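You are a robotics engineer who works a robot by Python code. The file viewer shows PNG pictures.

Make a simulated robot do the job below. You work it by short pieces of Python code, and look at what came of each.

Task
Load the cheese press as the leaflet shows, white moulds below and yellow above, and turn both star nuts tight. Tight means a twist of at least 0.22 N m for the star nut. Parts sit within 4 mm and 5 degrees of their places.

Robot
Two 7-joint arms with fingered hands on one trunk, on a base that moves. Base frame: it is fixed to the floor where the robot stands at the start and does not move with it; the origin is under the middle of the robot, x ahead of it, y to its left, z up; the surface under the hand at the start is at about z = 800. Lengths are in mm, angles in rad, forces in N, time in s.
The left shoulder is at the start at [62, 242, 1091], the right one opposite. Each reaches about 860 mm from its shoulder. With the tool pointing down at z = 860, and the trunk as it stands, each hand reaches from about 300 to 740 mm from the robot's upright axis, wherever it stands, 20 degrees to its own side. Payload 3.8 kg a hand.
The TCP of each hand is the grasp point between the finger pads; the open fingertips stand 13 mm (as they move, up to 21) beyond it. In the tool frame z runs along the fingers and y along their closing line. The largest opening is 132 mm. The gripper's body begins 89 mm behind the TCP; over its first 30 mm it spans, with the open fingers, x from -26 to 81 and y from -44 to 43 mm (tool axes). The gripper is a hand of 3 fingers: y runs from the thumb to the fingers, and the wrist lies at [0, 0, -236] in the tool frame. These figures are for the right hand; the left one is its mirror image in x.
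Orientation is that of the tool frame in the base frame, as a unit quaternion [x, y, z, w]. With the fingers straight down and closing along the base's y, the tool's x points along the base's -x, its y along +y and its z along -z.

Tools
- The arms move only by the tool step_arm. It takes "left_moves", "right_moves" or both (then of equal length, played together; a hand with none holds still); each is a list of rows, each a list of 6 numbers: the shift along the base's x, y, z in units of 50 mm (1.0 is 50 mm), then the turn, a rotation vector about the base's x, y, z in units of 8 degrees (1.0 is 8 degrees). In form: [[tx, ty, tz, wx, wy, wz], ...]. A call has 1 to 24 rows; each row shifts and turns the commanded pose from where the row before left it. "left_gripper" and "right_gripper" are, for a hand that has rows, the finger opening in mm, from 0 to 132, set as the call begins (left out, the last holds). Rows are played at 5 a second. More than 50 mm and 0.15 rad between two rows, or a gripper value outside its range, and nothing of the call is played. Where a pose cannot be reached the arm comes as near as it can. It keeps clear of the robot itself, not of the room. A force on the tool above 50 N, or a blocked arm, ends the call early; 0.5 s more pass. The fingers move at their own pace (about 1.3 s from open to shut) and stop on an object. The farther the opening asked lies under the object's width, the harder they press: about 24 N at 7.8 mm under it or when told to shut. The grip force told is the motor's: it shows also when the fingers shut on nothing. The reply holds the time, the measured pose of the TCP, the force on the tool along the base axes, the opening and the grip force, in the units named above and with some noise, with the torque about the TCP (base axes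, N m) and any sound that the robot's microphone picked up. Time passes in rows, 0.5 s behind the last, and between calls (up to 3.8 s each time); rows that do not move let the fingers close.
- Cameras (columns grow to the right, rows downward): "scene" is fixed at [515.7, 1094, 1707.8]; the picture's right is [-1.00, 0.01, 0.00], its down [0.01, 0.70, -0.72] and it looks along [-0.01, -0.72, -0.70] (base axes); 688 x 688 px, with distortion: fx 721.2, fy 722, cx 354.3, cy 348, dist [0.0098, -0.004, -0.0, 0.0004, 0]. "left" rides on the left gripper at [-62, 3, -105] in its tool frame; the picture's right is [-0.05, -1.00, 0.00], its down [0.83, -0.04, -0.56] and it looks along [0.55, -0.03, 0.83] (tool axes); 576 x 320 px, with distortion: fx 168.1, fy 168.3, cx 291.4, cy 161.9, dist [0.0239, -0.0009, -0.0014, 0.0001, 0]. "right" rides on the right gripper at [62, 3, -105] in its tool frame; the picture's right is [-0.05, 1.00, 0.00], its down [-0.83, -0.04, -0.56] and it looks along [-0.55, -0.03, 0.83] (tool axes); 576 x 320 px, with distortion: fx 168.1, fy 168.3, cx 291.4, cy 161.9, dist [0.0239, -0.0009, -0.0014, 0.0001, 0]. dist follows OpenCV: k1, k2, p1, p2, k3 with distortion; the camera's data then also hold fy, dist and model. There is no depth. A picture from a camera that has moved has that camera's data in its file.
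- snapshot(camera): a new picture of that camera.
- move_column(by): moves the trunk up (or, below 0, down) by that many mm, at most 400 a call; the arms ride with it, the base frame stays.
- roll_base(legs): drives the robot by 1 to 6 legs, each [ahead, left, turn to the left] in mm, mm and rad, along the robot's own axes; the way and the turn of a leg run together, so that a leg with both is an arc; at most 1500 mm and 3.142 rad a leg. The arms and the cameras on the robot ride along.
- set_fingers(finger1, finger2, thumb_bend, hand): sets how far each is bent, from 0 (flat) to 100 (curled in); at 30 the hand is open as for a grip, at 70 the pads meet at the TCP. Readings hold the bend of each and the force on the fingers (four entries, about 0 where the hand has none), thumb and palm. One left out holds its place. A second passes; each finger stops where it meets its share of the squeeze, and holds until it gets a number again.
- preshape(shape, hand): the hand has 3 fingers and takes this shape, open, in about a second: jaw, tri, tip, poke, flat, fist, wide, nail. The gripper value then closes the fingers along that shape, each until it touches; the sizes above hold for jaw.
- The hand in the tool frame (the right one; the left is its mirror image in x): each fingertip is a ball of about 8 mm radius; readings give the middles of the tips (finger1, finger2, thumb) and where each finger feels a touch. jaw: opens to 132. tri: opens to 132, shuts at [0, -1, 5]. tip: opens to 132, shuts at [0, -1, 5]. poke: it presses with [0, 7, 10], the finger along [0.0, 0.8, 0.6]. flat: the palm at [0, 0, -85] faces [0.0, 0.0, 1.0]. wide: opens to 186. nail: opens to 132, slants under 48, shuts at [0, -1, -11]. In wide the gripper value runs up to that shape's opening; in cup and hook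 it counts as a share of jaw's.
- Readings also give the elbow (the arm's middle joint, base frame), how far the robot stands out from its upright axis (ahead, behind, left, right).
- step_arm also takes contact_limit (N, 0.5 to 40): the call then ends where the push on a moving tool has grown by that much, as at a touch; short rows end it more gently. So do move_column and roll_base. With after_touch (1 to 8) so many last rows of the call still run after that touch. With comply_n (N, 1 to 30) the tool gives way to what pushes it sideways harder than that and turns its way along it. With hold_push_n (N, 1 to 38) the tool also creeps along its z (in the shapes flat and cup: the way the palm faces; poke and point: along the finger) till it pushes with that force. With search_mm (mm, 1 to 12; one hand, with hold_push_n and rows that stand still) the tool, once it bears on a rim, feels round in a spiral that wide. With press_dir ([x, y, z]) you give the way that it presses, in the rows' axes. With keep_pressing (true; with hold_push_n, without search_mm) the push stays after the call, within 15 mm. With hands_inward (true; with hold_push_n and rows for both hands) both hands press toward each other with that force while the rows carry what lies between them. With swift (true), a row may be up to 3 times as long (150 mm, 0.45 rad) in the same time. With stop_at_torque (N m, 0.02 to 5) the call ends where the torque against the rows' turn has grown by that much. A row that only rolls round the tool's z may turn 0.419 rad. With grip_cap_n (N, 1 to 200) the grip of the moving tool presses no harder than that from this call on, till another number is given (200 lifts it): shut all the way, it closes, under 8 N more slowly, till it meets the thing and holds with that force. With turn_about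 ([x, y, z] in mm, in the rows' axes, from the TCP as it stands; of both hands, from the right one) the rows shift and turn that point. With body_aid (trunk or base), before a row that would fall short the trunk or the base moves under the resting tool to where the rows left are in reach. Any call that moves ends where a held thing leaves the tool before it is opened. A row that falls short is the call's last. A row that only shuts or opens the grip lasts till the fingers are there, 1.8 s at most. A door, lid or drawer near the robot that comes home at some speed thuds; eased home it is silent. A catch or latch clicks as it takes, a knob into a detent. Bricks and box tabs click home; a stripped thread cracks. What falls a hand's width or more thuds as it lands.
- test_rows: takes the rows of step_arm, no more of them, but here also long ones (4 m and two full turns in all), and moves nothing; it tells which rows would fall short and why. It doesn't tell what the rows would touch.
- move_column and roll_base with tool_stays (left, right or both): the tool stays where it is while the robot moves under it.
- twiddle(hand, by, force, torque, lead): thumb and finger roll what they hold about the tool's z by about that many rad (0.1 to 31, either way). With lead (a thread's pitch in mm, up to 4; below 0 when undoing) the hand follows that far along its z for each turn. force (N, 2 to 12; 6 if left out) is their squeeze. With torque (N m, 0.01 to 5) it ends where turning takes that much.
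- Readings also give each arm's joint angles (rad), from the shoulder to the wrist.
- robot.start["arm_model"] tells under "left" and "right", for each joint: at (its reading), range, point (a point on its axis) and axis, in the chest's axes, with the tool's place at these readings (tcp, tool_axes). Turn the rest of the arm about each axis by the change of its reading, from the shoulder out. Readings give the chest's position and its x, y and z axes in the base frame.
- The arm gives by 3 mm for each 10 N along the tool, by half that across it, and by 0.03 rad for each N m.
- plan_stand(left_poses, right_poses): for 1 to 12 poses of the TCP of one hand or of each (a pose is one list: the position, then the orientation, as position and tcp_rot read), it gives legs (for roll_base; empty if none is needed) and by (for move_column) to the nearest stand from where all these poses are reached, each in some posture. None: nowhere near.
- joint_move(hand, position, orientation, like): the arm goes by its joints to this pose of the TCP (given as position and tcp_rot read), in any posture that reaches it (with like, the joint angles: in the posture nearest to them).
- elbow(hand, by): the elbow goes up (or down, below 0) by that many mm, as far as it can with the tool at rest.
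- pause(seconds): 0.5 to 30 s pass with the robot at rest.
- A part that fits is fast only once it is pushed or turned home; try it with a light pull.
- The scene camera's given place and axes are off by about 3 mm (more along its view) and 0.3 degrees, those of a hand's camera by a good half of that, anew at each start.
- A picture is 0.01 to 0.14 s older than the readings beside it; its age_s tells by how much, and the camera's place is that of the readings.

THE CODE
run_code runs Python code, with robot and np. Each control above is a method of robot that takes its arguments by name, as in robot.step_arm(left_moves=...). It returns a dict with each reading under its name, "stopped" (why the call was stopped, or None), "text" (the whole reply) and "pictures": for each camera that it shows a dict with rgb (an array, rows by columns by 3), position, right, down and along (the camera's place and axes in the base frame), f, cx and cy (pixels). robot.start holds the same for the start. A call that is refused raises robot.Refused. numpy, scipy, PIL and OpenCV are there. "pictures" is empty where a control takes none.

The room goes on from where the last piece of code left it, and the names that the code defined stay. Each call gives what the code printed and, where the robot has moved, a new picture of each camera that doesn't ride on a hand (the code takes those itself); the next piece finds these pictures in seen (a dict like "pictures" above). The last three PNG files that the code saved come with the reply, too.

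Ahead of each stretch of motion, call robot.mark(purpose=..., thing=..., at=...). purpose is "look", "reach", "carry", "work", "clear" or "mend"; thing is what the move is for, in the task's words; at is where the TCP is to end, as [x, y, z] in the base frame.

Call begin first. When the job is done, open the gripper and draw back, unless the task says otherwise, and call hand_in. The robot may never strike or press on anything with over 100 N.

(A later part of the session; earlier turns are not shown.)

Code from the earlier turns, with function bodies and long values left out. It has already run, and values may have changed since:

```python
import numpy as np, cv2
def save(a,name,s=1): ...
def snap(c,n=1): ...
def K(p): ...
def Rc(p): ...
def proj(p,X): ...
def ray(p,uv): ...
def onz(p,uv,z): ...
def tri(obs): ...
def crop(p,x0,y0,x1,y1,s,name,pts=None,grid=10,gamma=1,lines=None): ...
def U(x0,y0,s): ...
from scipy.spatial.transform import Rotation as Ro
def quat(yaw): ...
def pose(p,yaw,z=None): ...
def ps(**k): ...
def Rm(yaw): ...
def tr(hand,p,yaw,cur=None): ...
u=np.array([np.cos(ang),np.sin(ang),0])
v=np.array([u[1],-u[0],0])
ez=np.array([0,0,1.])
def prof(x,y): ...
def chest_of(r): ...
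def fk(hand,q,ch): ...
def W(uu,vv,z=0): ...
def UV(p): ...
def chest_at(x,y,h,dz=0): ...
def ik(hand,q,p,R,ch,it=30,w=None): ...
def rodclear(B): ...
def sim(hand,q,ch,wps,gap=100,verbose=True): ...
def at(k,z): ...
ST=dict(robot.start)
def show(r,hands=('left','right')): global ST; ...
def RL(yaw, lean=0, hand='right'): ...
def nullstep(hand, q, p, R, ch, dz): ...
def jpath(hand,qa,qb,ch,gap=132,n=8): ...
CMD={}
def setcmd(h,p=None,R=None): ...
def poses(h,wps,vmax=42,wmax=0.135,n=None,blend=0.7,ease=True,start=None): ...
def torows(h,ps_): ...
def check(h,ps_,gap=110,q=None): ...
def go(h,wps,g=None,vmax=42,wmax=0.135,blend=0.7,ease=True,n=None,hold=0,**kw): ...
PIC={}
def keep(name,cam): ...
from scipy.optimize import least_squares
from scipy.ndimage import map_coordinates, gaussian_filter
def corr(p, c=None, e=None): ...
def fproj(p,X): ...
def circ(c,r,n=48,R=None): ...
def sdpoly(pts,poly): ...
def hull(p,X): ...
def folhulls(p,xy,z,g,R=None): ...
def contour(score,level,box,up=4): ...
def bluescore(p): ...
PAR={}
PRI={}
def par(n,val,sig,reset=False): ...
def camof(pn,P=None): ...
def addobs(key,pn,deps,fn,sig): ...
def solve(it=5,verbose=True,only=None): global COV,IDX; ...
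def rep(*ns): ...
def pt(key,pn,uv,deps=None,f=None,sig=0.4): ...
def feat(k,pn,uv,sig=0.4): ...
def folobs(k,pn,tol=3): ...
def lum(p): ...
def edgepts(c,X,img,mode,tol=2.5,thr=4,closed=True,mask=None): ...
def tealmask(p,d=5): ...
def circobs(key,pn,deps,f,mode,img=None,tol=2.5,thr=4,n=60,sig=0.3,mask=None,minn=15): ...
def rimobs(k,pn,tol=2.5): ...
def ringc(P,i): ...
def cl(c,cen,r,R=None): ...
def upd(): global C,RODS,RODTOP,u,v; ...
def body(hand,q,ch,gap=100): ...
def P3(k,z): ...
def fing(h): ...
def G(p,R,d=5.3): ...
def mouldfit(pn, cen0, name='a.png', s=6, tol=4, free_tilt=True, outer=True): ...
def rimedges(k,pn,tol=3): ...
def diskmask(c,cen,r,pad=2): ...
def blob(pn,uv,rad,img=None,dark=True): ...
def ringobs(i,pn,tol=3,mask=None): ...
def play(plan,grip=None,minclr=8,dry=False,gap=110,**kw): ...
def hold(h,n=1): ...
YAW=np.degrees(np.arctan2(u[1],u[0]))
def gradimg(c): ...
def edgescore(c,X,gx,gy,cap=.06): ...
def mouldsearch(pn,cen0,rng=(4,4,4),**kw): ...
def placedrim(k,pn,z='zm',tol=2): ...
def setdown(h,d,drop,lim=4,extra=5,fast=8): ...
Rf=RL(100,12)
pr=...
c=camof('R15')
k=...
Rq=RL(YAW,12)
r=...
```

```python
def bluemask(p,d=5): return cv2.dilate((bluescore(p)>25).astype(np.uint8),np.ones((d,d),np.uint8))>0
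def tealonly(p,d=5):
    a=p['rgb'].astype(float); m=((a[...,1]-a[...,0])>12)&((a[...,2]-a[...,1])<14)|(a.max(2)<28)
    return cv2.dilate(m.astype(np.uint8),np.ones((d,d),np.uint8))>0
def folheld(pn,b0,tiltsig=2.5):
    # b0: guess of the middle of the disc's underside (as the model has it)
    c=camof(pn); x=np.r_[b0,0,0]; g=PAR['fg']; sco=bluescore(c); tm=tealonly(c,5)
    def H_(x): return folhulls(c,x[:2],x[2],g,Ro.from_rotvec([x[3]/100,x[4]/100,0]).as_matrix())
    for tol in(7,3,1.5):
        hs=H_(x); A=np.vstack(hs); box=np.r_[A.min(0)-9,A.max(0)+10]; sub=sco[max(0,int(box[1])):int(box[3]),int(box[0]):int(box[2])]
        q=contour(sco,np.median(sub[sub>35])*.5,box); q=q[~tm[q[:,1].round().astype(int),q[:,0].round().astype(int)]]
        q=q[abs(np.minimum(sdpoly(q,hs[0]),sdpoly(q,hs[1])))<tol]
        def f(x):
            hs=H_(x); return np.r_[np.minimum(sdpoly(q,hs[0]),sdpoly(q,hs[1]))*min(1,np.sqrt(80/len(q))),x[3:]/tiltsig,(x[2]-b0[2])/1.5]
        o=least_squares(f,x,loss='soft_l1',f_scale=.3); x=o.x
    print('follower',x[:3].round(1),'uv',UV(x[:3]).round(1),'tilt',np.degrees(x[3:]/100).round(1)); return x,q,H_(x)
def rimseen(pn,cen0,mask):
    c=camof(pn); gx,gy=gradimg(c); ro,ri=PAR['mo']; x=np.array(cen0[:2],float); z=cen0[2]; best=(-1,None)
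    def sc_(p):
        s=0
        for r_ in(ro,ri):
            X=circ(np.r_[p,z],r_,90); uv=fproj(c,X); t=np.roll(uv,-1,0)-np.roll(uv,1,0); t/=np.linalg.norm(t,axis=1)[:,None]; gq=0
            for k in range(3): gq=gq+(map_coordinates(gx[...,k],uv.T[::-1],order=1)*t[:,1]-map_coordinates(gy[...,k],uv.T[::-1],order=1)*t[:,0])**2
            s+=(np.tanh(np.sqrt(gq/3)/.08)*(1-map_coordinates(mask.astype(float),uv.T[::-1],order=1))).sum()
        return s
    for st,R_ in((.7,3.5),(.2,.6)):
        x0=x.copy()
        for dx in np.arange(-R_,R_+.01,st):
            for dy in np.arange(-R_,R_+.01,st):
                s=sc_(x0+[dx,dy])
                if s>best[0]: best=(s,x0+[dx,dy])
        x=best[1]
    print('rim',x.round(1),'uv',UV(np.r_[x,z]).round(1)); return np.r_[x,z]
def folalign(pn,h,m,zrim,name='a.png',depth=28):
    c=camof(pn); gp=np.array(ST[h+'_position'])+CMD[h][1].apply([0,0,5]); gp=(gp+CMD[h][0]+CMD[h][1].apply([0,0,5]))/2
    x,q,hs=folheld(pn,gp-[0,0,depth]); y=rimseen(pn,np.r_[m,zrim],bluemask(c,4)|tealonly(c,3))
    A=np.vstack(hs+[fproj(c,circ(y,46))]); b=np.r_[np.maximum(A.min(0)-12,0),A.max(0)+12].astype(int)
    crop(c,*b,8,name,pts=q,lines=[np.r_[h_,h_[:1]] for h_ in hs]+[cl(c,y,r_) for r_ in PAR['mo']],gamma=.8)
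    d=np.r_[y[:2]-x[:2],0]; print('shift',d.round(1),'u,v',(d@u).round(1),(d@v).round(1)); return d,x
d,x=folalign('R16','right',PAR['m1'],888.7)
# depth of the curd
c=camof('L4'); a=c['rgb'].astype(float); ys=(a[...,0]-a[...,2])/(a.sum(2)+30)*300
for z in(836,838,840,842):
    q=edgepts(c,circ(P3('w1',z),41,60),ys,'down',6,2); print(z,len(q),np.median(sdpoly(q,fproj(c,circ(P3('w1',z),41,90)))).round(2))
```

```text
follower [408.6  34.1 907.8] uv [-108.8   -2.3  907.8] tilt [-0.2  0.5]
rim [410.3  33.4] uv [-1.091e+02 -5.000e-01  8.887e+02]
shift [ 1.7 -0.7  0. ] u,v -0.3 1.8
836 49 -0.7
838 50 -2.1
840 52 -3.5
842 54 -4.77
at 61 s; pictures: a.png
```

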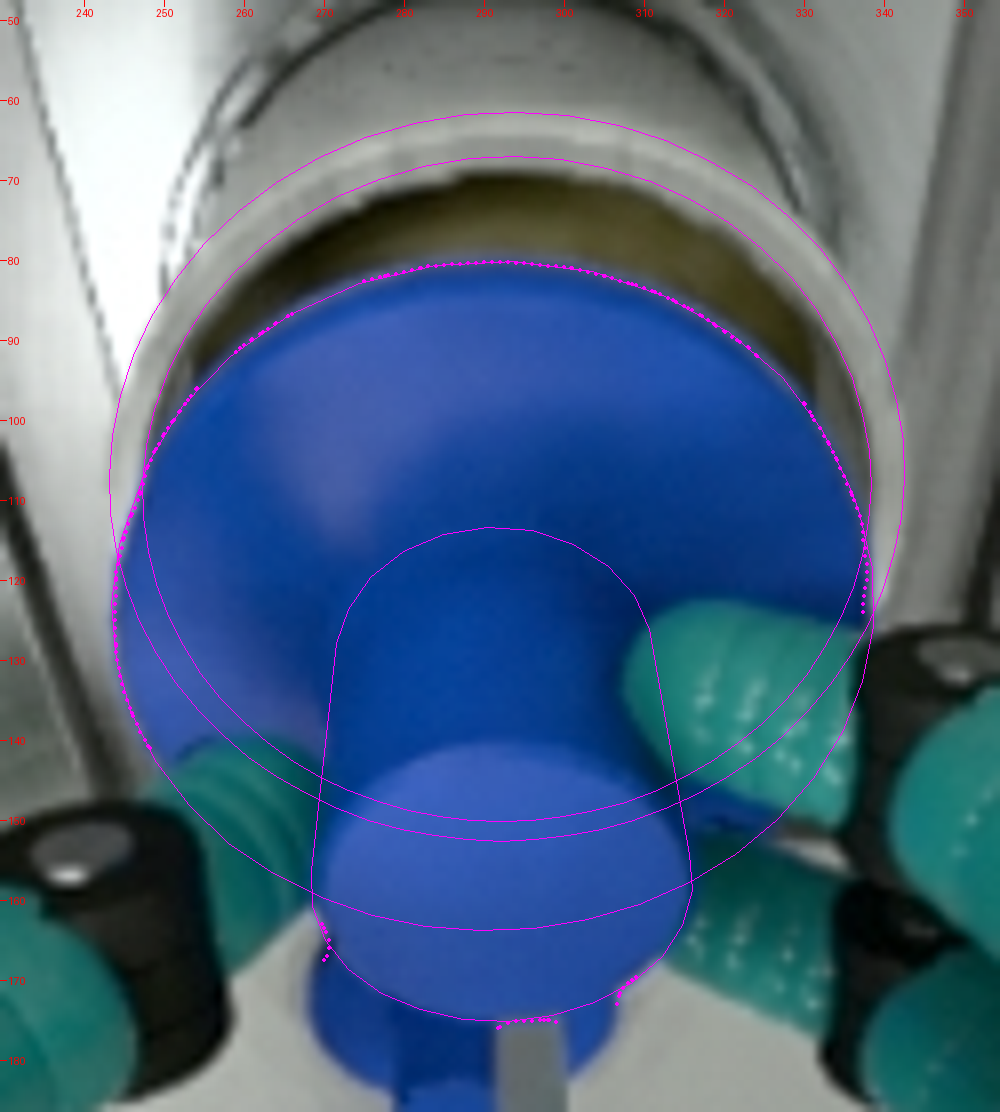

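```python
def setdown(h,d,drop,lim=4,extra=5,fast=8,first=10,**kw):
    p=CMD[h][0]+d
    return go(h,[(p-[0,0,min(first,drop*.45)],None),(p-[0,0,drop+extra],None)],vmax=fast,blend=0.3,contact_limit=lim,**kw)
z0=CMD['right'][0][2]
r=setdown('right',-0.6*u+1.7*v,41.5,lim=3,first=8,gap=50); fing('right'); print('went',z0-CMD['right'][0][2])
save(keep('R17','right')['rgb'],'r.png',2)
```

```text
check right: rows 8 err 0.0 clr (28, 'fore-R') margin 0.41 q [1.65, 0.53, -1.49, 2.02, 1.57, -1.56, 2.07] elbow [ 470. -208. 1185.]
t 63.1 stopped: stopped in row 8 (right hand): the force on the tool changed by as much as was asked; the commanded pose now lies on the row's line, as far along as the tool got | base [120.1, 63.4, -0.003] chest [105.5, 63.4, 1178.5]
  right [412.1, 34.0, 901.3] uv [-108.1    1.1] yaw 75.5 z [-0.057 -0.2   -0.978] F [0.3, -0.1, 0.3] M [0.0, -0.01, -0.02] gap 27.9 grip 9.7
    q [1.665, 0.538, -1.468, 2.026, 1.59, -1.567, 2.079] elbow [471.6, -209.6, 1189.6] clr (34, 'fore-R')
  extra: ['right_touch: [[7.6, 16.2, 5.1], [-9.5, 16.3, 5.6], [0.5, -14.8, 4.1]]', "right joints allow a turn about the tool's z of: [0.873, -5.061]", "stopped in row 8 (right hand): the force on the tool changed by as much as was asked; the commanded pose now lies on the row's line, as far along as the tool got"]
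    off cmd [0.5 1.1 0. ] [0.09 0.26 0.03]
   tips [[11.9, 20.8, 4.6], [-11.7, 21.5, 5.2], [-0.3, -21.3, 3.9]] forces [4.2, 5.3, 0.1, 0.0, 8.7, 0.0] bend [63.0, 62.0, 62.0]
went 36.88418228388923
at 63 s; pictures: scene, r.png
```

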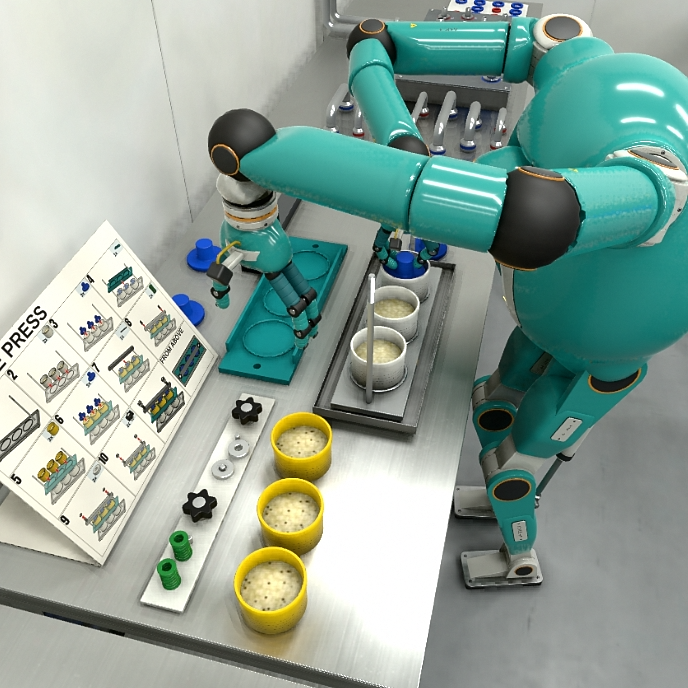

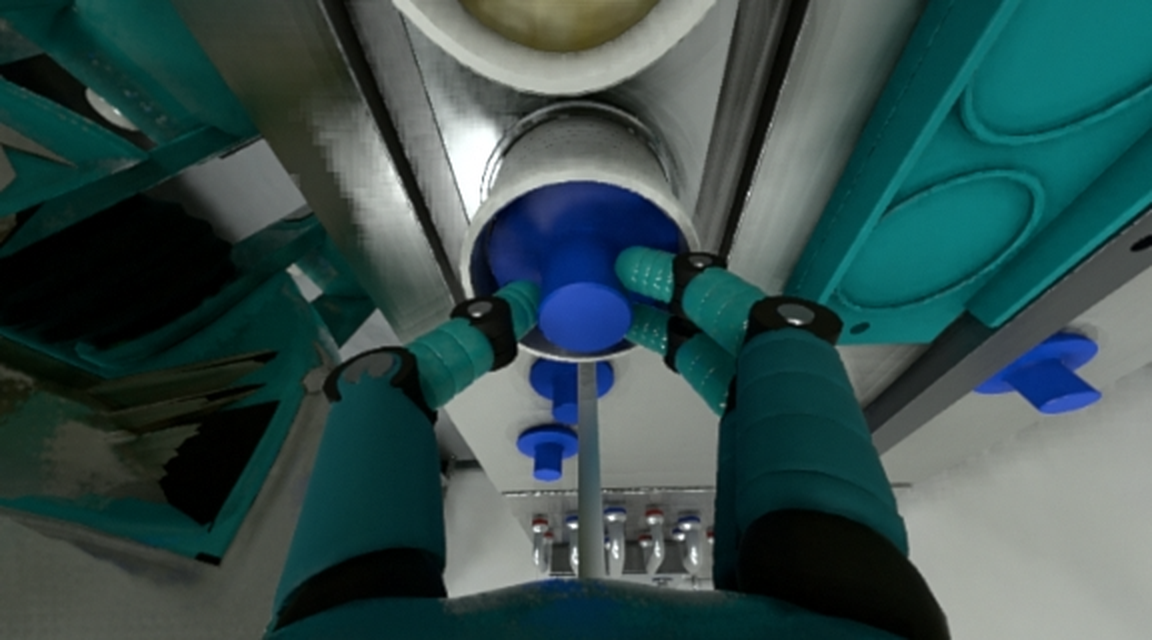

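```python
Rf=RL(150,-14)
pr=hold('right')+poses('right',[(CMD['right'][0]+[0,0,45],None),(W(-120,135,965),RL(92,6)),(W(-285,135,950),RL(125,-6)),(G(P3('fB',885),Rf),Rf)],blend=0.7)
em,cl_,q=check('right',pr,gap=50)
Rq=RL(150,-14)
sim('right',q,chest_of(ST),[('g',G(P3('fB',832),Rf),Rf),('up',G(P3('fB',890),Rf),Rf),('via',W(-280,130,965),Rf),('via',W(-110,140,975),Rq),('h',G(P3('m2',960),Rq),Rq),('in',G(P3('m2',896),Rq),Rq)],gap=50)
print(robot.test_rows(right_moves=torows('right',pr))['text'])
```

```text
check right: rows 16 err 0.0 clr (34, 'fore-R') margin 0.05 q [1.27, 1.35, -1.33, 2.46, 1.6, -1.27, 0.31] elbow [ 327. -444. 1190.]
g        err   0.0 clr (48, 'finger-R') q [1.17, 1.28, -1.4, 2.4, 1.43, -1.21, 0.3] elbow [ 332. -439. 1158.]
up       err   0.0 clr (48, 'finger-R') q [1.28, 1.36, -1.32, 2.47, 1.61, -1.27, 0.31] elbow [ 327. -444. 1194.]
via      err   0.0 clr (49, 'finger-R') q [1.45, 1.3, -1.23, 1.96, 1.89, -1.5, -0.09] elbow [ 353. -423. 1220.]
via      err   0.0 clr (74, 'cam-R') q [1.62, 0.81, -1.27, 1.63, 1.86, -1.53, 0.1] elbow [ 449. -292. 1207.]
h        err   0.0 clr (89, 'finger-R') q [1.71, 0.49, -1.3, 1.76, 1.81, -1.41, 0.55] elbow [ 472. -189. 1204.]
in       err   0.0 clr (57, 'fore-R') q [1.62, 0.45, -1.39, 1.74, 1.7, -1.33, 0.53] elbow [ 471. -187. 1168.]
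every row is in reach
right fingertips at the last pose, as now bent (base frame): [[350.0, -108.0, 888.0], [371.0, -119.0, 881.0], [339.0, -150.0, 885.0]]
at 63 s; pictures: scene
```

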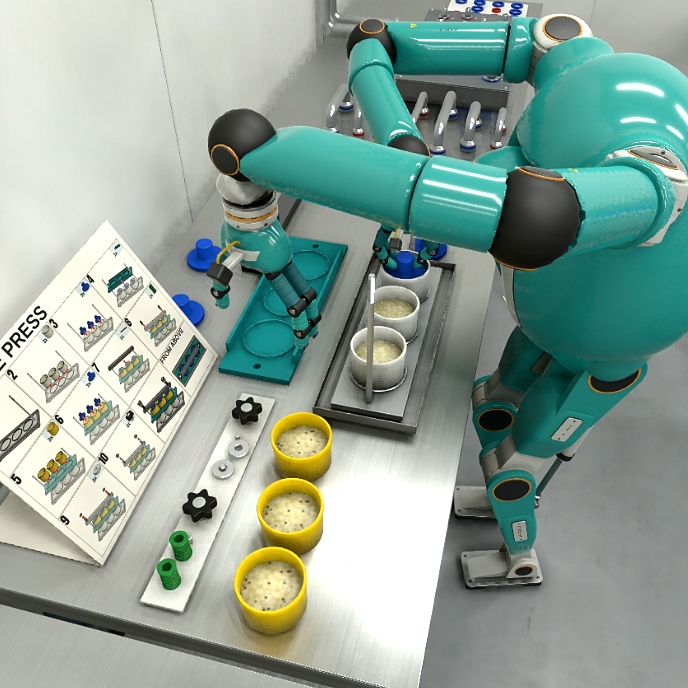

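```python
Rf=RL(158,-16)
pr=hold('right')+poses('right',[(CMD['right'][0]+[0,0,45],None),(W(-115,140,965),RL(92,6)),(W(-295,145,950),RL(128,-8)),(G(P3('fB',885),Rf),Rf)],blend=0.7)
robot.mark(purpose='reach',thing='blue follower',at=G(P3('fB',832),Rf).tolist())
r=play({'right':pr},grip={'right':50},gap=70)
def folhover(k,pn,h='right'):
    keep(pn,h)
    for tol in(5,1.5): folobs(k,pn,tol); solve(3,verbose=False)
    upd(); rep(k,'e_'+pn)
    c=camof(pn); crop(c,180,20,400,220,4,'a.png',lines=[np.r_[h_,h_[:1]] for h_ in folhulls(c,PAR[k],PAR['zt'][0],PAR['fg'])],gamma=.8)
folhover('fB','R18')
```

```text
check right: rows 16 err 0.0 clr (34, 'fore-R') margin 0.09 q [1.26, 1.32, -1.32, 2.42, 1.65, -1.31, 0.15] elbow [ 334. -439. 1185.]
t 67.5 stopped: None | base [120.1, 63.4, -0.003] chest [105.0, 63.5, 1179.1]
  right [350.2, -133.3, 887.4] uv [-285.5  -17.1] yaw 158.2 z [-0.258  0.104 -0.96 ] F [0.2, -1.1, 0.2] M [-0.02, 0.01, 0.0] gap 49.7 grip 0.1
    q [1.257, 1.314, -1.321, 2.421, 1.639, -1.307, 0.148] elbow [337.2, -437.6, 1180.6] clr (47, 'finger-R')
  extra: ["right joints allow a turn about the tool's z of: [2.793, -3.142]"]
    off cmd [-1.   0.6 -2.7] [0.11 0.14 0.21]
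fB [ 349.7 -133.3] +- [0.4 0.4]
e_R18 [-0.2  0.5  0.4 -0.5 -0.2 -0. ] +- [0.4 0.5 0.6 1.4 1.4 1.5]
at 68 s; pictures: scene, a.png
```

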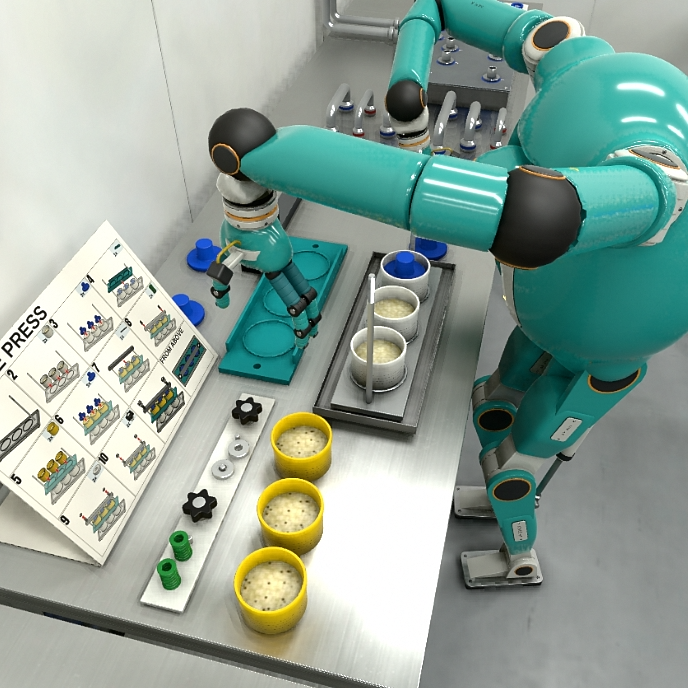

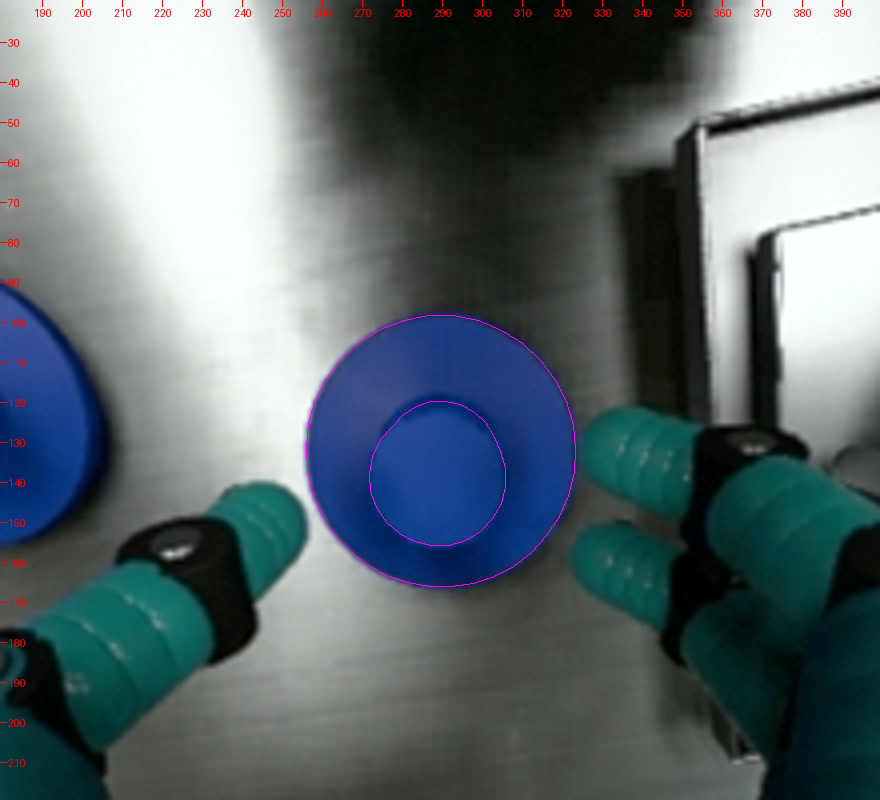

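```python
def folpick(k,Rf,h='right'):
    go(h,[(G(P3(k,832.5),Rf),Rf)],vmax=20,gap=70)
    r=go(h,[(CMD[h][0],None)],g=18,n=1,grip_cap_n=10,gap=50); fing(h); print(r.get(h+'_touch'))
    assert 22<r[h+'_finger_gap']<36 and r[h+'_grasp_force']>3
folpick('fB',Rf)
Rq=RL(150,-16)
robot.mark(purpose='carry',thing='blue follower',at=G(P3('m2',896),Rq).tolist())
r=go('right',[(G(P3('fB',890),Rf),Rf),(W(-290,140,965),Rq),(W(-100,150,975),Rq),(G(P3('m2',962),Rq),Rq),(G(P3('m2',933),Rq),Rq)],blend=0.6,gap=50); fing('right')
keep('R19','right')
d,x=folalign('R19','right',PAR['m2'],888.7)
```

```text
check right: rows 4 err 0.0 clr (40, 'finger-R') margin 0.10 q [1.17, 1.25, -1.39, 2.36, 1.49, -1.25, 0.14] elbow [ 338. -434. 1154.]
t 68.8 stopped: None | base [120.1, 63.4, -0.003] chest [104.9, 63.4, 1179.1]
  right [349.6, -134.0, 836.1] uv [-286.4  -17.5] yaw 158.1 z [-0.262  0.103 -0.959] F [0.2, -0.6, 0.4] M [-0.03, 0.02, -0.03] gap 49.7 grip 0.0
    q [1.157, 1.251, -1.384, 2.356, 1.492, -1.257, 0.136] elbow [340.8, -433.8, 1150.0] clr (48, 'finger-R')
  extra: ["right joints allow a turn about the tool's z of: [2.793, -3.142]"]
    off cmd [-1.5 -0.2 -1.5] [0.03 0.39 0.12]
  check right: rows 1 err 0.0 clr (48, 'finger-R') margin 0.16 q [1.16, 1.25, -1.38, 2.36, 1.49, -1.26, 0.14] elbow [ 337. -434. 1153.]
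t 69.9 stopped: None | base [120.1, 63.4, -0.003] chest [104.9, 63.4, 1179.1]
  right [349.6, -134.2, 835.7] uv [-286.6  -17.5] yaw 158.1 z [-0.262  0.103 -0.959] F [0.0, 0.8, 0.7] M [0.01, 0.0, -0.01] gap 28.1 grip 10.1
    q [1.157, 1.251, -1.384, 2.358, 1.491, -1.257, 0.136] elbow [340.8, -433.8, 1150.0] clr (55, 'finger-R')
  extra: ['left_mean force: [0.19, -0.15, 0.06]', 'right_mean force: [0.03, -0.04, 0.15]', 'right_touch: [[8.6, 15.9, 3.8], [-8.8, 16.4, 5.9], [-1.4, -15.1, 3.3]]', "right joints allow a turn about the tool's z of: [2.793, -3.142]"]
    off cmd [-1.5 -0.4 -1.9] [0.03 0.39 0.12]
   tips [[12.4, 21.2, 4.9], [-12.3, 22.2, 4.9], [0.0, -20.9, 4.2]] forces [3.1, 4.7, 0.0, 0.0, 7.9, 0.0] bend [62.0, 62.0, 62.0]
[[8.6, 15.9, 3.8], [-8.8, 16.4, 5.9], [-1.4, -15.1, 3.3]]
  check right: rows 17 err 0.0 clr (48, 'finger-R') margin 0.13 q [1.65, 0.48, -1.33, 1.74, 1.78, -1.37, 0.51] elbow [ 471. -192. 1184.]
t 73.7 stopped: None | base [120.1, 63.4, -0.003] chest [106.7, 63.9, 1178.2]
  right [438.9, 139.4, 937.1] uv [0.7 0.7] yaw 149.8 z [-0.241  0.139 -0.96 ] F [-0.5, 0.1, -0.1] M [0.02, 0.0, 0.01] gap 27.5 grip 9.5
    q [1.656, 0.48, -1.33, 1.737, 1.784, -1.37, 0.515] elbow [472.3, -192.8, 1184.2] clr (77, 'fore-R')
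  extra: ['right_touch: [[7.7, 16.0, 4.0], [-8.8, 17.7, 6.0], [-0.7, -15.5, 3.9]]', "right joints allow a turn about the tool's z of: [3.142, -3.491]"]
    off cmd [-0.1  1.6 -1. ] [ 0.02  0.19 -0.19]
   tips [[12.4, 21.2, 4.9], [-12.3, 22.2, 4.9], [0.0, -20.9, 4.2]] forces [3.3, 4.7, 0.0, 0.1, 7.7, 0.1] bend [62.0, 62.0, 62.0]
follower [440.3 141.7 904.8] uv [  3.2   1.5 904.8] tilt [0.  0.1]
rim [438.5 139.2] uv [4.000e-01 3.000e-01 8.887e+02]
shift [-1.8 -2.5  0. ] u,v -2.9 -1.2
at 74 s; pictures: scene, a.png
```

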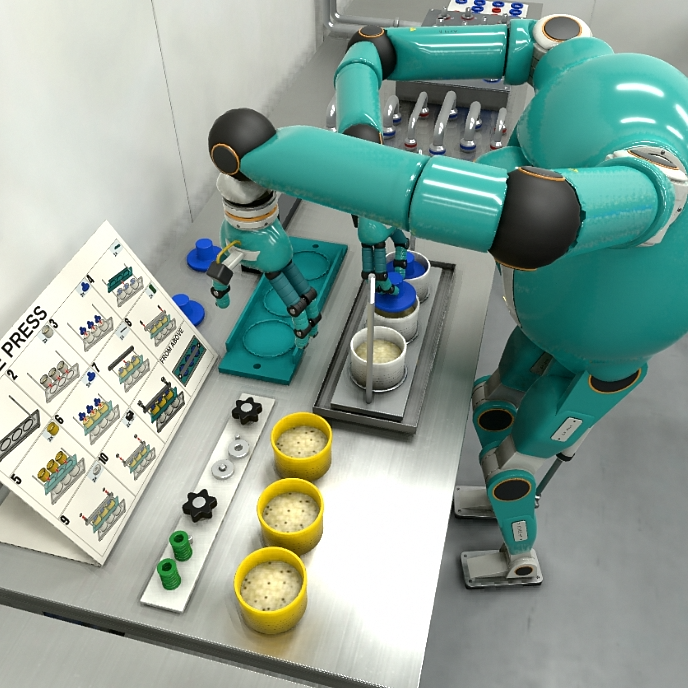

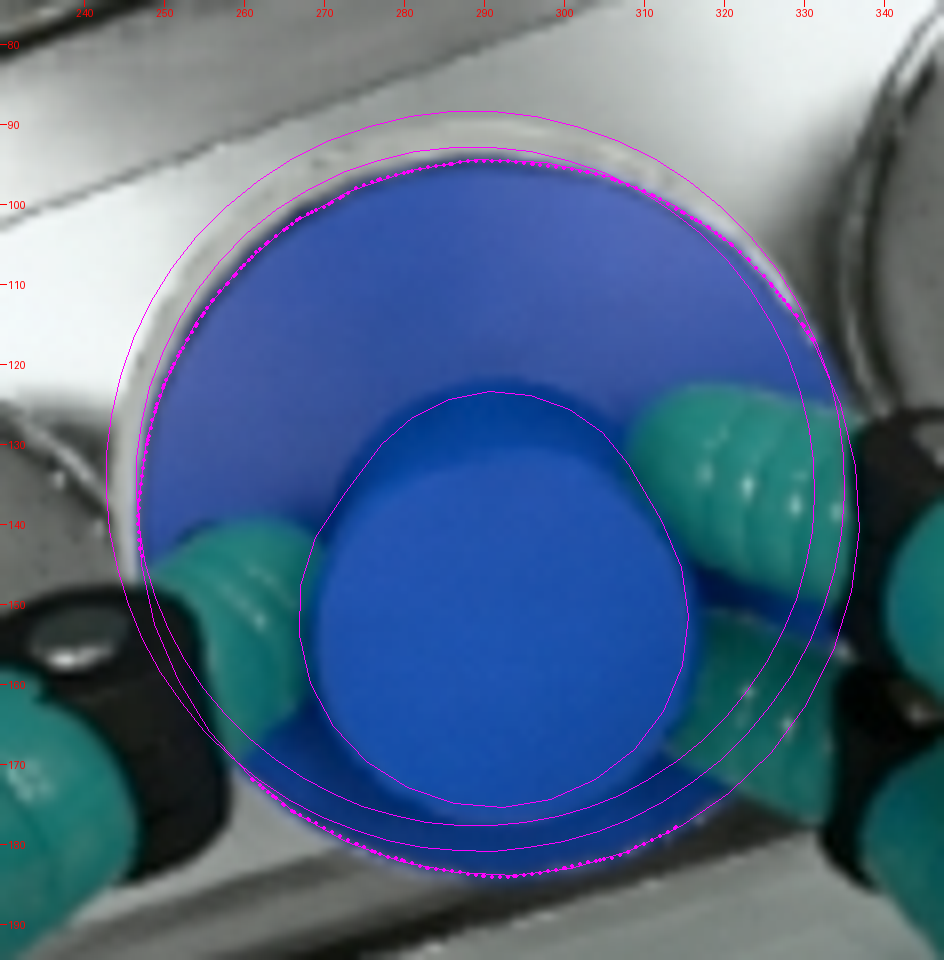

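```python
z0=CMD['right'][0][2]
r=setdown('right',-2.7*u-1.2*v,38.5,lim=3,first=7,gap=50); fing('right'); print('went',z0-CMD['right'][0][2])
save(keep('R20','right')['rgb'],'r.png',2)
```

```text
check right: rows 7 err 0.0 clr (55, 'fore-R') margin 0.64 q [1.59, 0.47, -1.39, 1.74, 1.71, -1.31, 0.5] elbow [ 471. -193. 1160.]
t 76.1 stopped: stopped in row 7 (right hand): the force on the tool changed by as much as was asked; the commanded pose now lies on the row's line, as far along as the tool got | base [120.1, 63.4, -0.003] chest [106.6, 63.9, 1178.2]
  right [437.1, 135.7, 899.4] uv [-3.4 -0.1] yaw 149.9 z [-0.24   0.136 -0.961] F [0.2, 0.4, -0.1] M [-0.01, -0.02, -0.02] gap 27.9 grip 10.3
    q [1.593, 0.464, -1.374, 1.735, 1.714, -1.326, 0.506] elbow [472.1, -190.5, 1159.8] clr (56, 'fore-R')
  extra: ['right_touch: [[7.6, 15.3, 3.6], [-8.6, 17.3, 6.5], [-0.9, -15.2, 4.0]]', "right joints allow a turn about the tool's z of: [3.142, -3.491]", "stopped in row 7 (right hand): the force on the tool changed by as much as was asked; the commanded pose now lies on the row's line, as far along as the tool got"]
    off cmd [-0.1  0.2  0. ] [-0.1   0.1  -0.07]
   tips [[12.4, 21.2, 4.9], [-12.0, 20.9, 5.2], [0.4, -22.6, 4.3]] forces [3.8, 6.1, 0.1, 0.1, 8.8, 0.0] bend [63.0, 62.0, 62.0]
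went 38.69468698847311
at 76 s; pictures: scene, r.png
```

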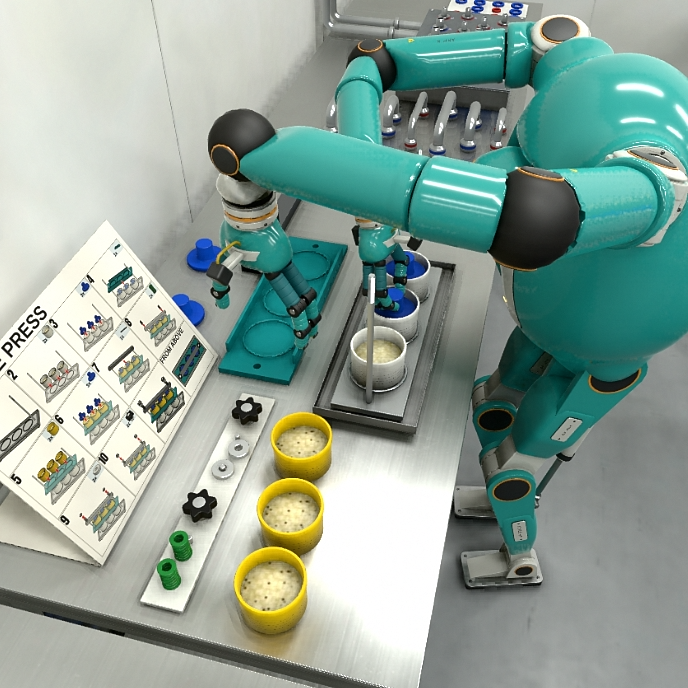

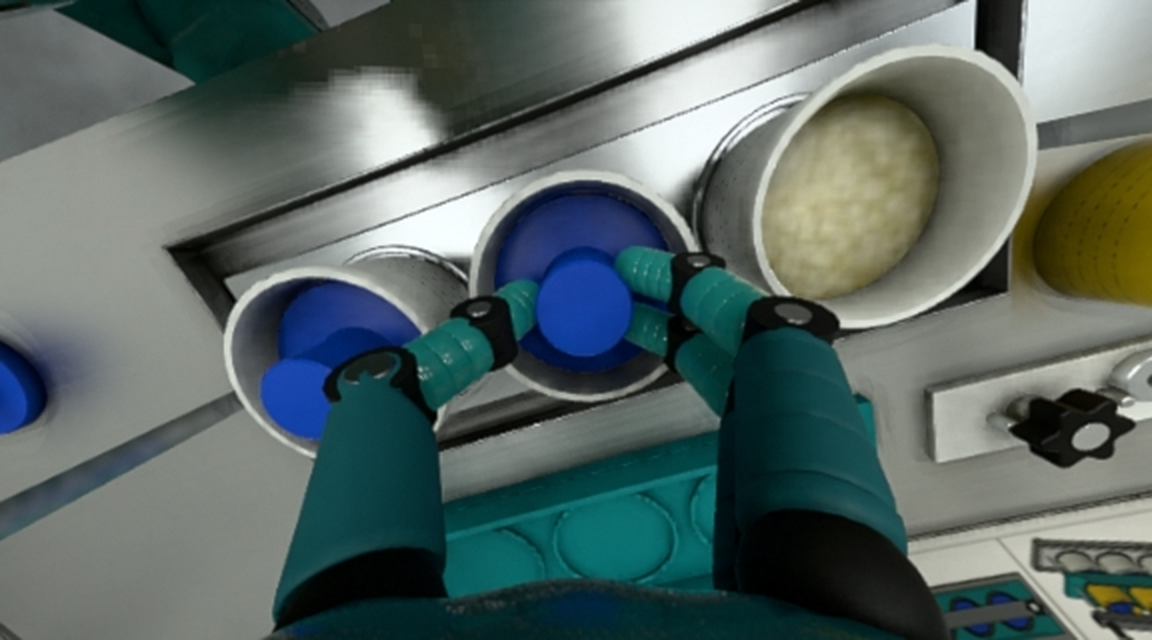

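```python
Rf=RL(180,15)
pr=hold('right')+poses('right',[(CMD['right'][0]+[0,0,45],None),(W(-60,170,965),RL(165,0)),(W(-240,340,935),RL(178,13)),(G(P3('fD',885),Rf),Rf)],blend=0.7)
robot.mark(purpose='reach',thing='blue follower',at=G(P3('fD',832),Rf).tolist())
r=play({'right':pr},grip={'right':50},gap=70)
folhover('fD','R21')
```

```text
check right: rows 16 err 0.0 clr (56, 'fore-R') margin 0.51 q [1.45, 1.02, -1.38, 1.27, 1.48, -1.14, -0.98] elbow [ 410. -365. 1179.]
t 80.6 stopped: None | base [120.1, 63.4, -0.003] chest [105.1, 63.2, 1179.2]
  right [733.7, -238.0, 889.4] uv [-291.2  380.4] yaw 180.1 z [ 0.258  0.    -0.966] F [-0.4, -0.1, 0.2] M [0.0, 0.03, -0.03] gap 50.6 grip 0.0
    q [1.442, 1.023, -1.377, 1.279, 1.471, -1.14, -0.97] elbow [409.2, -363.7, 1179.6] clr (213, 'upper-R')
  extra: ["right joints allow a turn about the tool's z of: [4.014, -1.92]"]
    off cmd [-2.4  1.3 -0.7] [-0.01  0.07  0.11]
fD [ 737.5 -239.1] +- [0.4 0.5]
e_R21 [-0.7  0.1 -0.6  0.  -0.6 -0.2] +- [0.4 0.4 0.5 1.4 1.4 1.5]
at 81 s; pictures: scene, a.png
```

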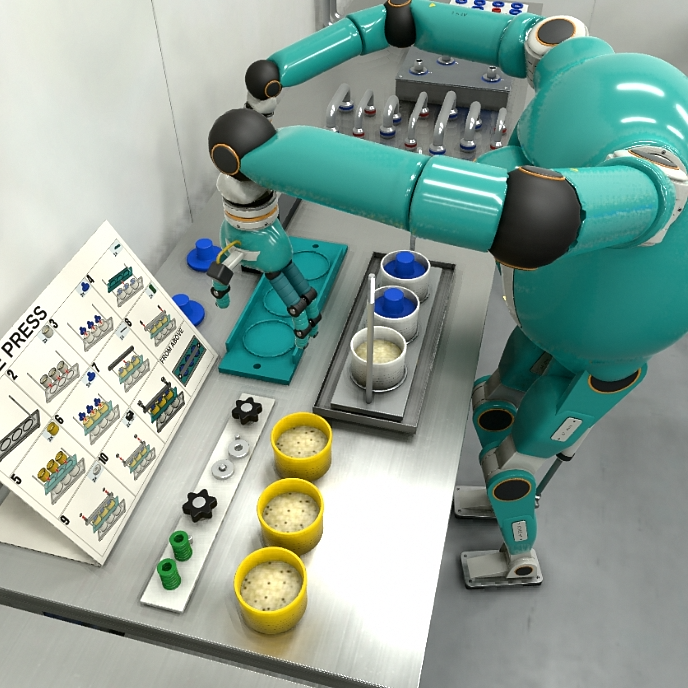

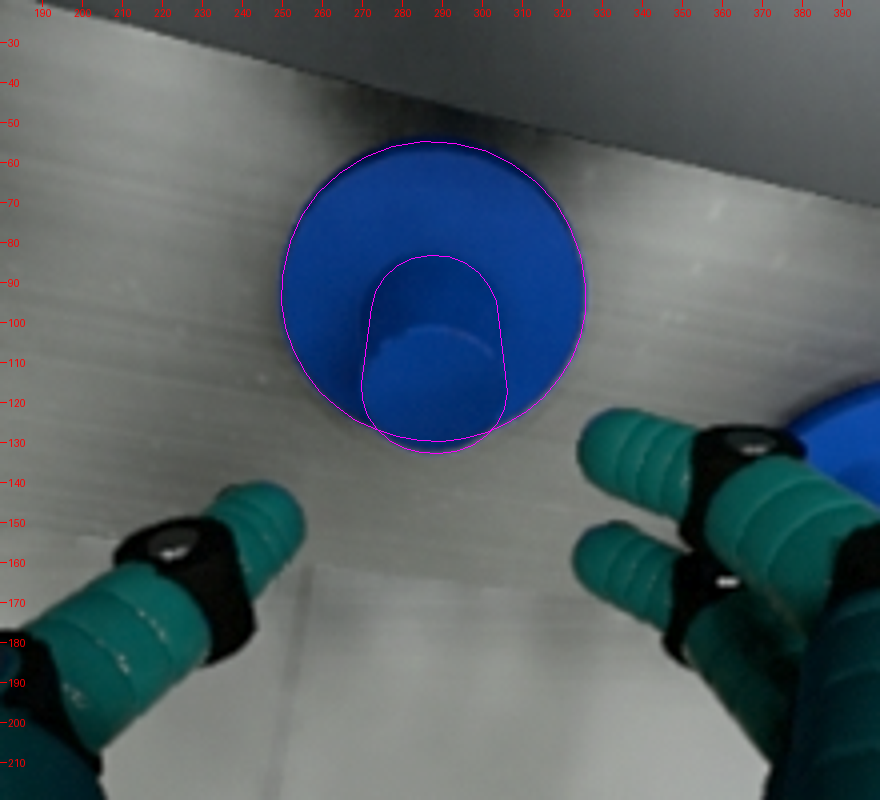

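```python
def tcpof(pn,raw=False):
    # the TCP as the fitted camera of that picture has it
    p=PIC[pn]; h=p['cam']; sg=1 if h=='right' else -1; R=Ro.from_quat(p['st'][h+'_tcp_rot'])
    t=np.array(p['position'])-R.apply([sg*62,3,-105])
    if not raw and 'e_'+pn in PAR: t=t+Rc(p).T@PAR['e_'+pn][:3]
    return t
def offof(pn):
    h=PIC[pn]['cam']; return (tcpof(pn)*.65+np.array(PIC[pn]['st'][h+'_position'])*.35)-CMD[h][0]
def folpick(k,Rf,pn,h='right'):
    o=offof(pn); print('off',o.round(1))
    go(h,[(G(P3(k,832.5),Rf)-0.8*o,Rf)],vmax=20,gap=70)
    r=go(h,[(CMD[h][0],None)],g=18,n=1,grip_cap_n=10,gap=50); fing(h); print(r.get(h+'_touch'))
    assert 22<r[h+'_finger_gap']<36 and r[h+'_grasp_force']>3
folpick('fD',Rf,'R21')
Rq=RL(245,15)
robot.mark(purpose='carry',thing='blue follower',at=G(P3('m3',896),Rq).tolist())
r=go('right',[(G(P3('fD',895),Rf),Rf),(W(-60,190,975),RL(215,15)),(W(80,60,980),Rq),(G(P3('m3',962),Rq),Rq),(G(P3('m3',933),Rq),Rq)],blend=0.6,gap=50); fing('right')
keep('R22','right')
d,x=folalign('R22','right',PAR['m3'],888.7)
```

```text
off [-1.8  1.6 -2.1]
  check right: rows 4 err 0.0 clr (205, 'upper-R') margin 0.88 q [1.37, 0.96, -1.4, 1.19, 1.45, -1.06, -1.0] elbow [ 413. -355. 1152.]
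t 81.9 stopped: None | base [120.1, 63.4, -0.003] chest [105.2, 63.2, 1179.3]
  right [738.6, -238.5, 840.5] uv [-290.6  385.2] yaw 180.1 z [ 0.258 -0.002 -0.966] F [-0.3, 0.4, -0.3] M [0.01, 0.01, 0.0] gap 50.6 grip 0.0
    q [1.368, 0.955, -1.384, 1.196, 1.431, -1.065, -0.991] elbow [416.6, -352.7, 1152.1] clr (205, 'upper-R')
  extra: ["right joints allow a turn about the tool's z of: [4.014, -1.92]"]
    off cmd [1.  1.9 1.2] [-0.13  0.07  0.1 ]
  check right: rows 1 err 0.0 clr (205, 'upper-R') margin 0.94 q [1.37, 0.96, -1.38, 1.19, 1.44, -1.06, -1.0] elbow [ 413. -355. 1151.]
t 83.2 stopped: None | base [120.1, 63.4, -0.003] chest [105.3, 63.2, 1179.2]
  right [738.3, -238.6, 840.4] uv [-290.7  385. ] yaw 180.1 z [ 0.258 -0.002 -0.966] F [-0.2, -0.5, -0.3] M [0.0, -0.01, 0.0] gap 28.3 grip 7.3
    q [1.368, 0.956, -1.384, 1.197, 1.431, -1.065, -0.99] elbow [412.9, -356.3, 1150.9] clr (205, 'upper-R')
  extra: ['left_mean force: [-0.12, -0.05, 0.01]', 'right_mean force: [0.09, -0.19, -0.03]', 'right_touch: [[10.5, 17.3, 4.8], [-9.0, 15.4, 4.2], [0.1, -15.1, 4.1]]', "right joints allow a turn about the tool's z of: [4.014, -1.92]"]
    off cmd [0.7 1.8 1.1] [-0.13  0.07  0.1 ]
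   tips [[11.8, 21.9, 5.1], [-12.4, 19.8, 5.4], [0.1, -22.0, 4.0]] forces [5.0, 3.2, 0.0, 0.0, 8.2, 0.0] bend [61.0, 63.0, 62.0]
[[10.5, 17.3, 4.8], [-9.0, 15.4, 4.2], [0.1, -15.1, 4.1]]
  check right: rows 17 err 0.0 clr (43, 'finger-L') margin 0.65 q [1.76, 0.24, -1.37, 1.65, 1.41, -1.26, -0.92] elbow [ 466. -108. 1196.]
t 87.1 stopped: None | base [120.1, 63.4, -0.003] chest [105.5, 63.2, 1179.1]
  right [466.4, 245.8, 938.9] uv [110.5   0.8] yaw 244.9 z [ 0.111  0.235 -0.966] F [-0.4, 0.1, -0.4] M [0.02, 0.0, -0.03] gap 26.7 grip 9.9
    q [1.773, 0.243, -1.379, 1.649, 1.421, -1.251, -0.908] elbow [467.6, -105.4, 1200.5] clr (40, 'finger-L')
  extra: ['right_touch: [[9.9, 15.7, 5.7], [-9.5, 15.2, 3.0], [-0.4, -16.0, 3.8]]', "right joints allow a turn about the tool's z of: [4.363, -2.094]"]
    off cmd [0.6 2.2 0.8] [ 0.05 -0.08 -0.13]
   tips [[11.8, 21.9, 5.1], [-12.4, 19.8, 5.4], [0.1, -22.0, 4.0]] forces [5.4, 3.4, 0.1, 0.0, 8.4, 0.1] bend [62.0, 63.0, 62.0]
follower [465.  246.  905.7] uv [ 1.103e+02 -6.000e-01  9.057e+02] tilt [ 0.3 -1.1]
rim [466.9 244.8] uv [109.7   1.5 888.7]
shift [ 1.9 -1.1  0. ] u,v -0.6 2.1
at 87 s; pictures: scene, a.png
```

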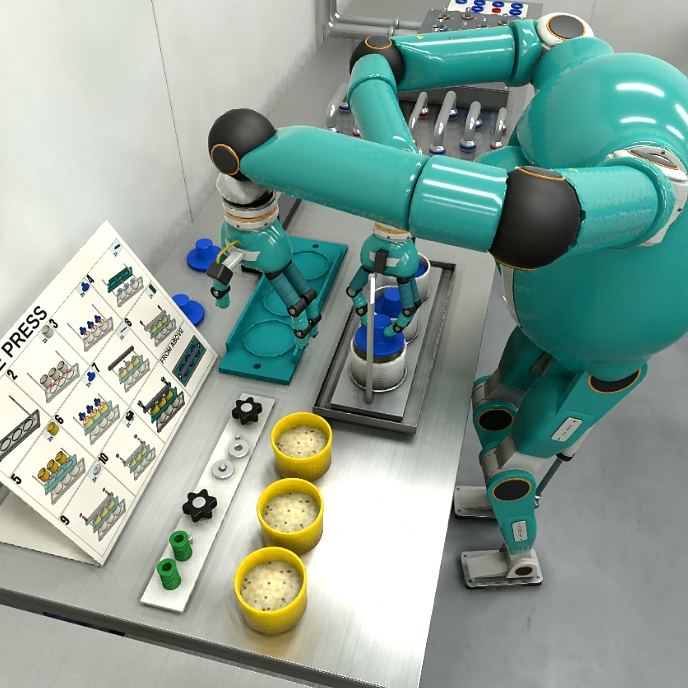

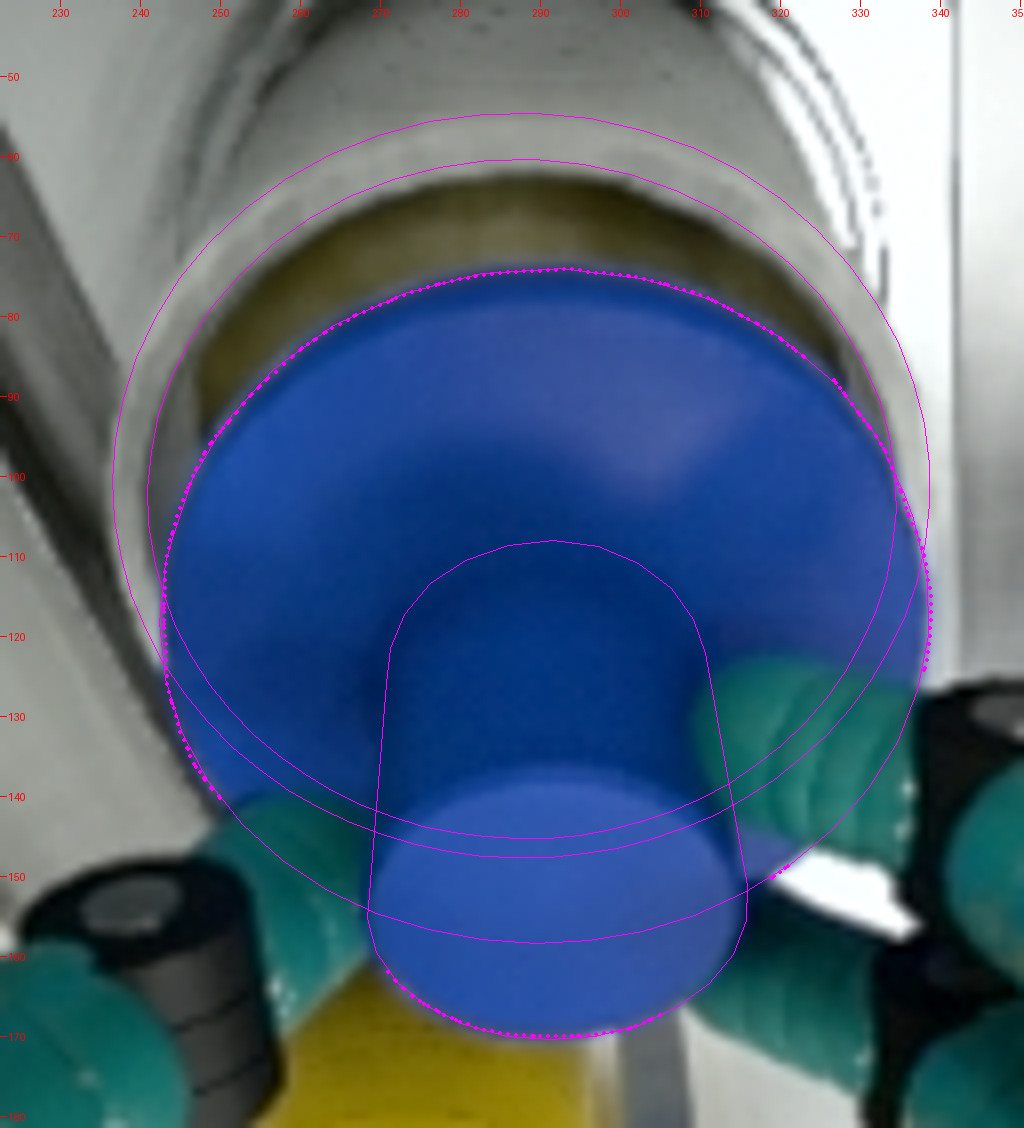

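```python
z0=CMD['right'][0][2]
r=setdown('right',-0.4*u+2.0*v,37,lim=3,first=7,gap=50); fing('right'); print('went',z0-CMD['right'][0][2])
keep('R23','right')
pc=np.r_[(PAR['pL']+PAR['pR'])/2,0]; print(pc,UV(pc),PAR['zpl'],np.linalg.norm(PAR['pL']-PAR['pR']))
def PW(a,b,z): return pc+a*u+b*v+z*ez
c=camof('S0'); L=[]
for b_ in(-57,-51,51,57): L.append(fproj(c,[PW(-160,b_,826),PW(160,b_,826)]))
crop(c,205,225,360,395,7,'a.png',lines=L)
c=camof('L7'); L=[fproj(c,[PW(a_,b_,826) for a_ in np.linspace(60,160,12)]) for b_ in(-57,-51)]
crop(c,0,0,200,170,6,'b.png',lines=L)
save(PIC['R23']['rgb'],'r.png',2)
```

```text
check right: rows 7 err 0.0 clr (43, 'finger-L') margin 0.62 q [1.71, 0.22, -1.44, 1.62, 1.35, -1.2, -0.91] elbow [ 465. -107. 1175.]
t 89.4 stopped: stopped in row 7 (right hand): the force on the tool changed by as much as was asked; the commanded pose now lies on the row's line, as far along as the tool got | base [120.1, 63.4, -0.003] chest [105.4, 63.2, 1179.0]
  right [466.7, 244.0, 901.9] uv [108.8   1.5] yaw 244.9 z [ 0.111  0.235 -0.966] F [-0.1, -0.2, 0.2] M [-0.02, -0.04, 0.05] gap 27.4 grip 9.8
    q [1.716, 0.223, -1.429, 1.634, 1.358, -1.21, -0.906] elbow [468.1, -106.0, 1177.1] clr (41, 'finger-L')
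  extra: ['right_touch: [[9.5, 15.6, 4.6], [-8.3, 15.1, 4.9], [0.5, -15.7, 4.3]]', "right joints allow a turn about the tool's z of: [4.538, -2.094]", "stopped in row 7 (right hand): the force on the tool changed by as much as was asked; the commanded pose now lies on the row's line, as far along as the tool got"]
    off cmd [-0.9  1.3  0. ] [ 0.05 -0.08 -0.13]
   tips [[11.8, 21.9, 5.1], [-12.4, 19.8, 5.4], [0.1, -22.0, 4.0]] forces [6.2, 3.7, 0.0, 0.0, 9.4, 0.0] bend [62.0, 63.0, 62.0]
went 36.21940687933204
[628.91846768  41.68940295   0.        ] [-46.59578739 209.1037709    0.        ] [811.20958181] 360.03255412875336
at 89 s; pictures: scene, a.png, b.png, r.png
```

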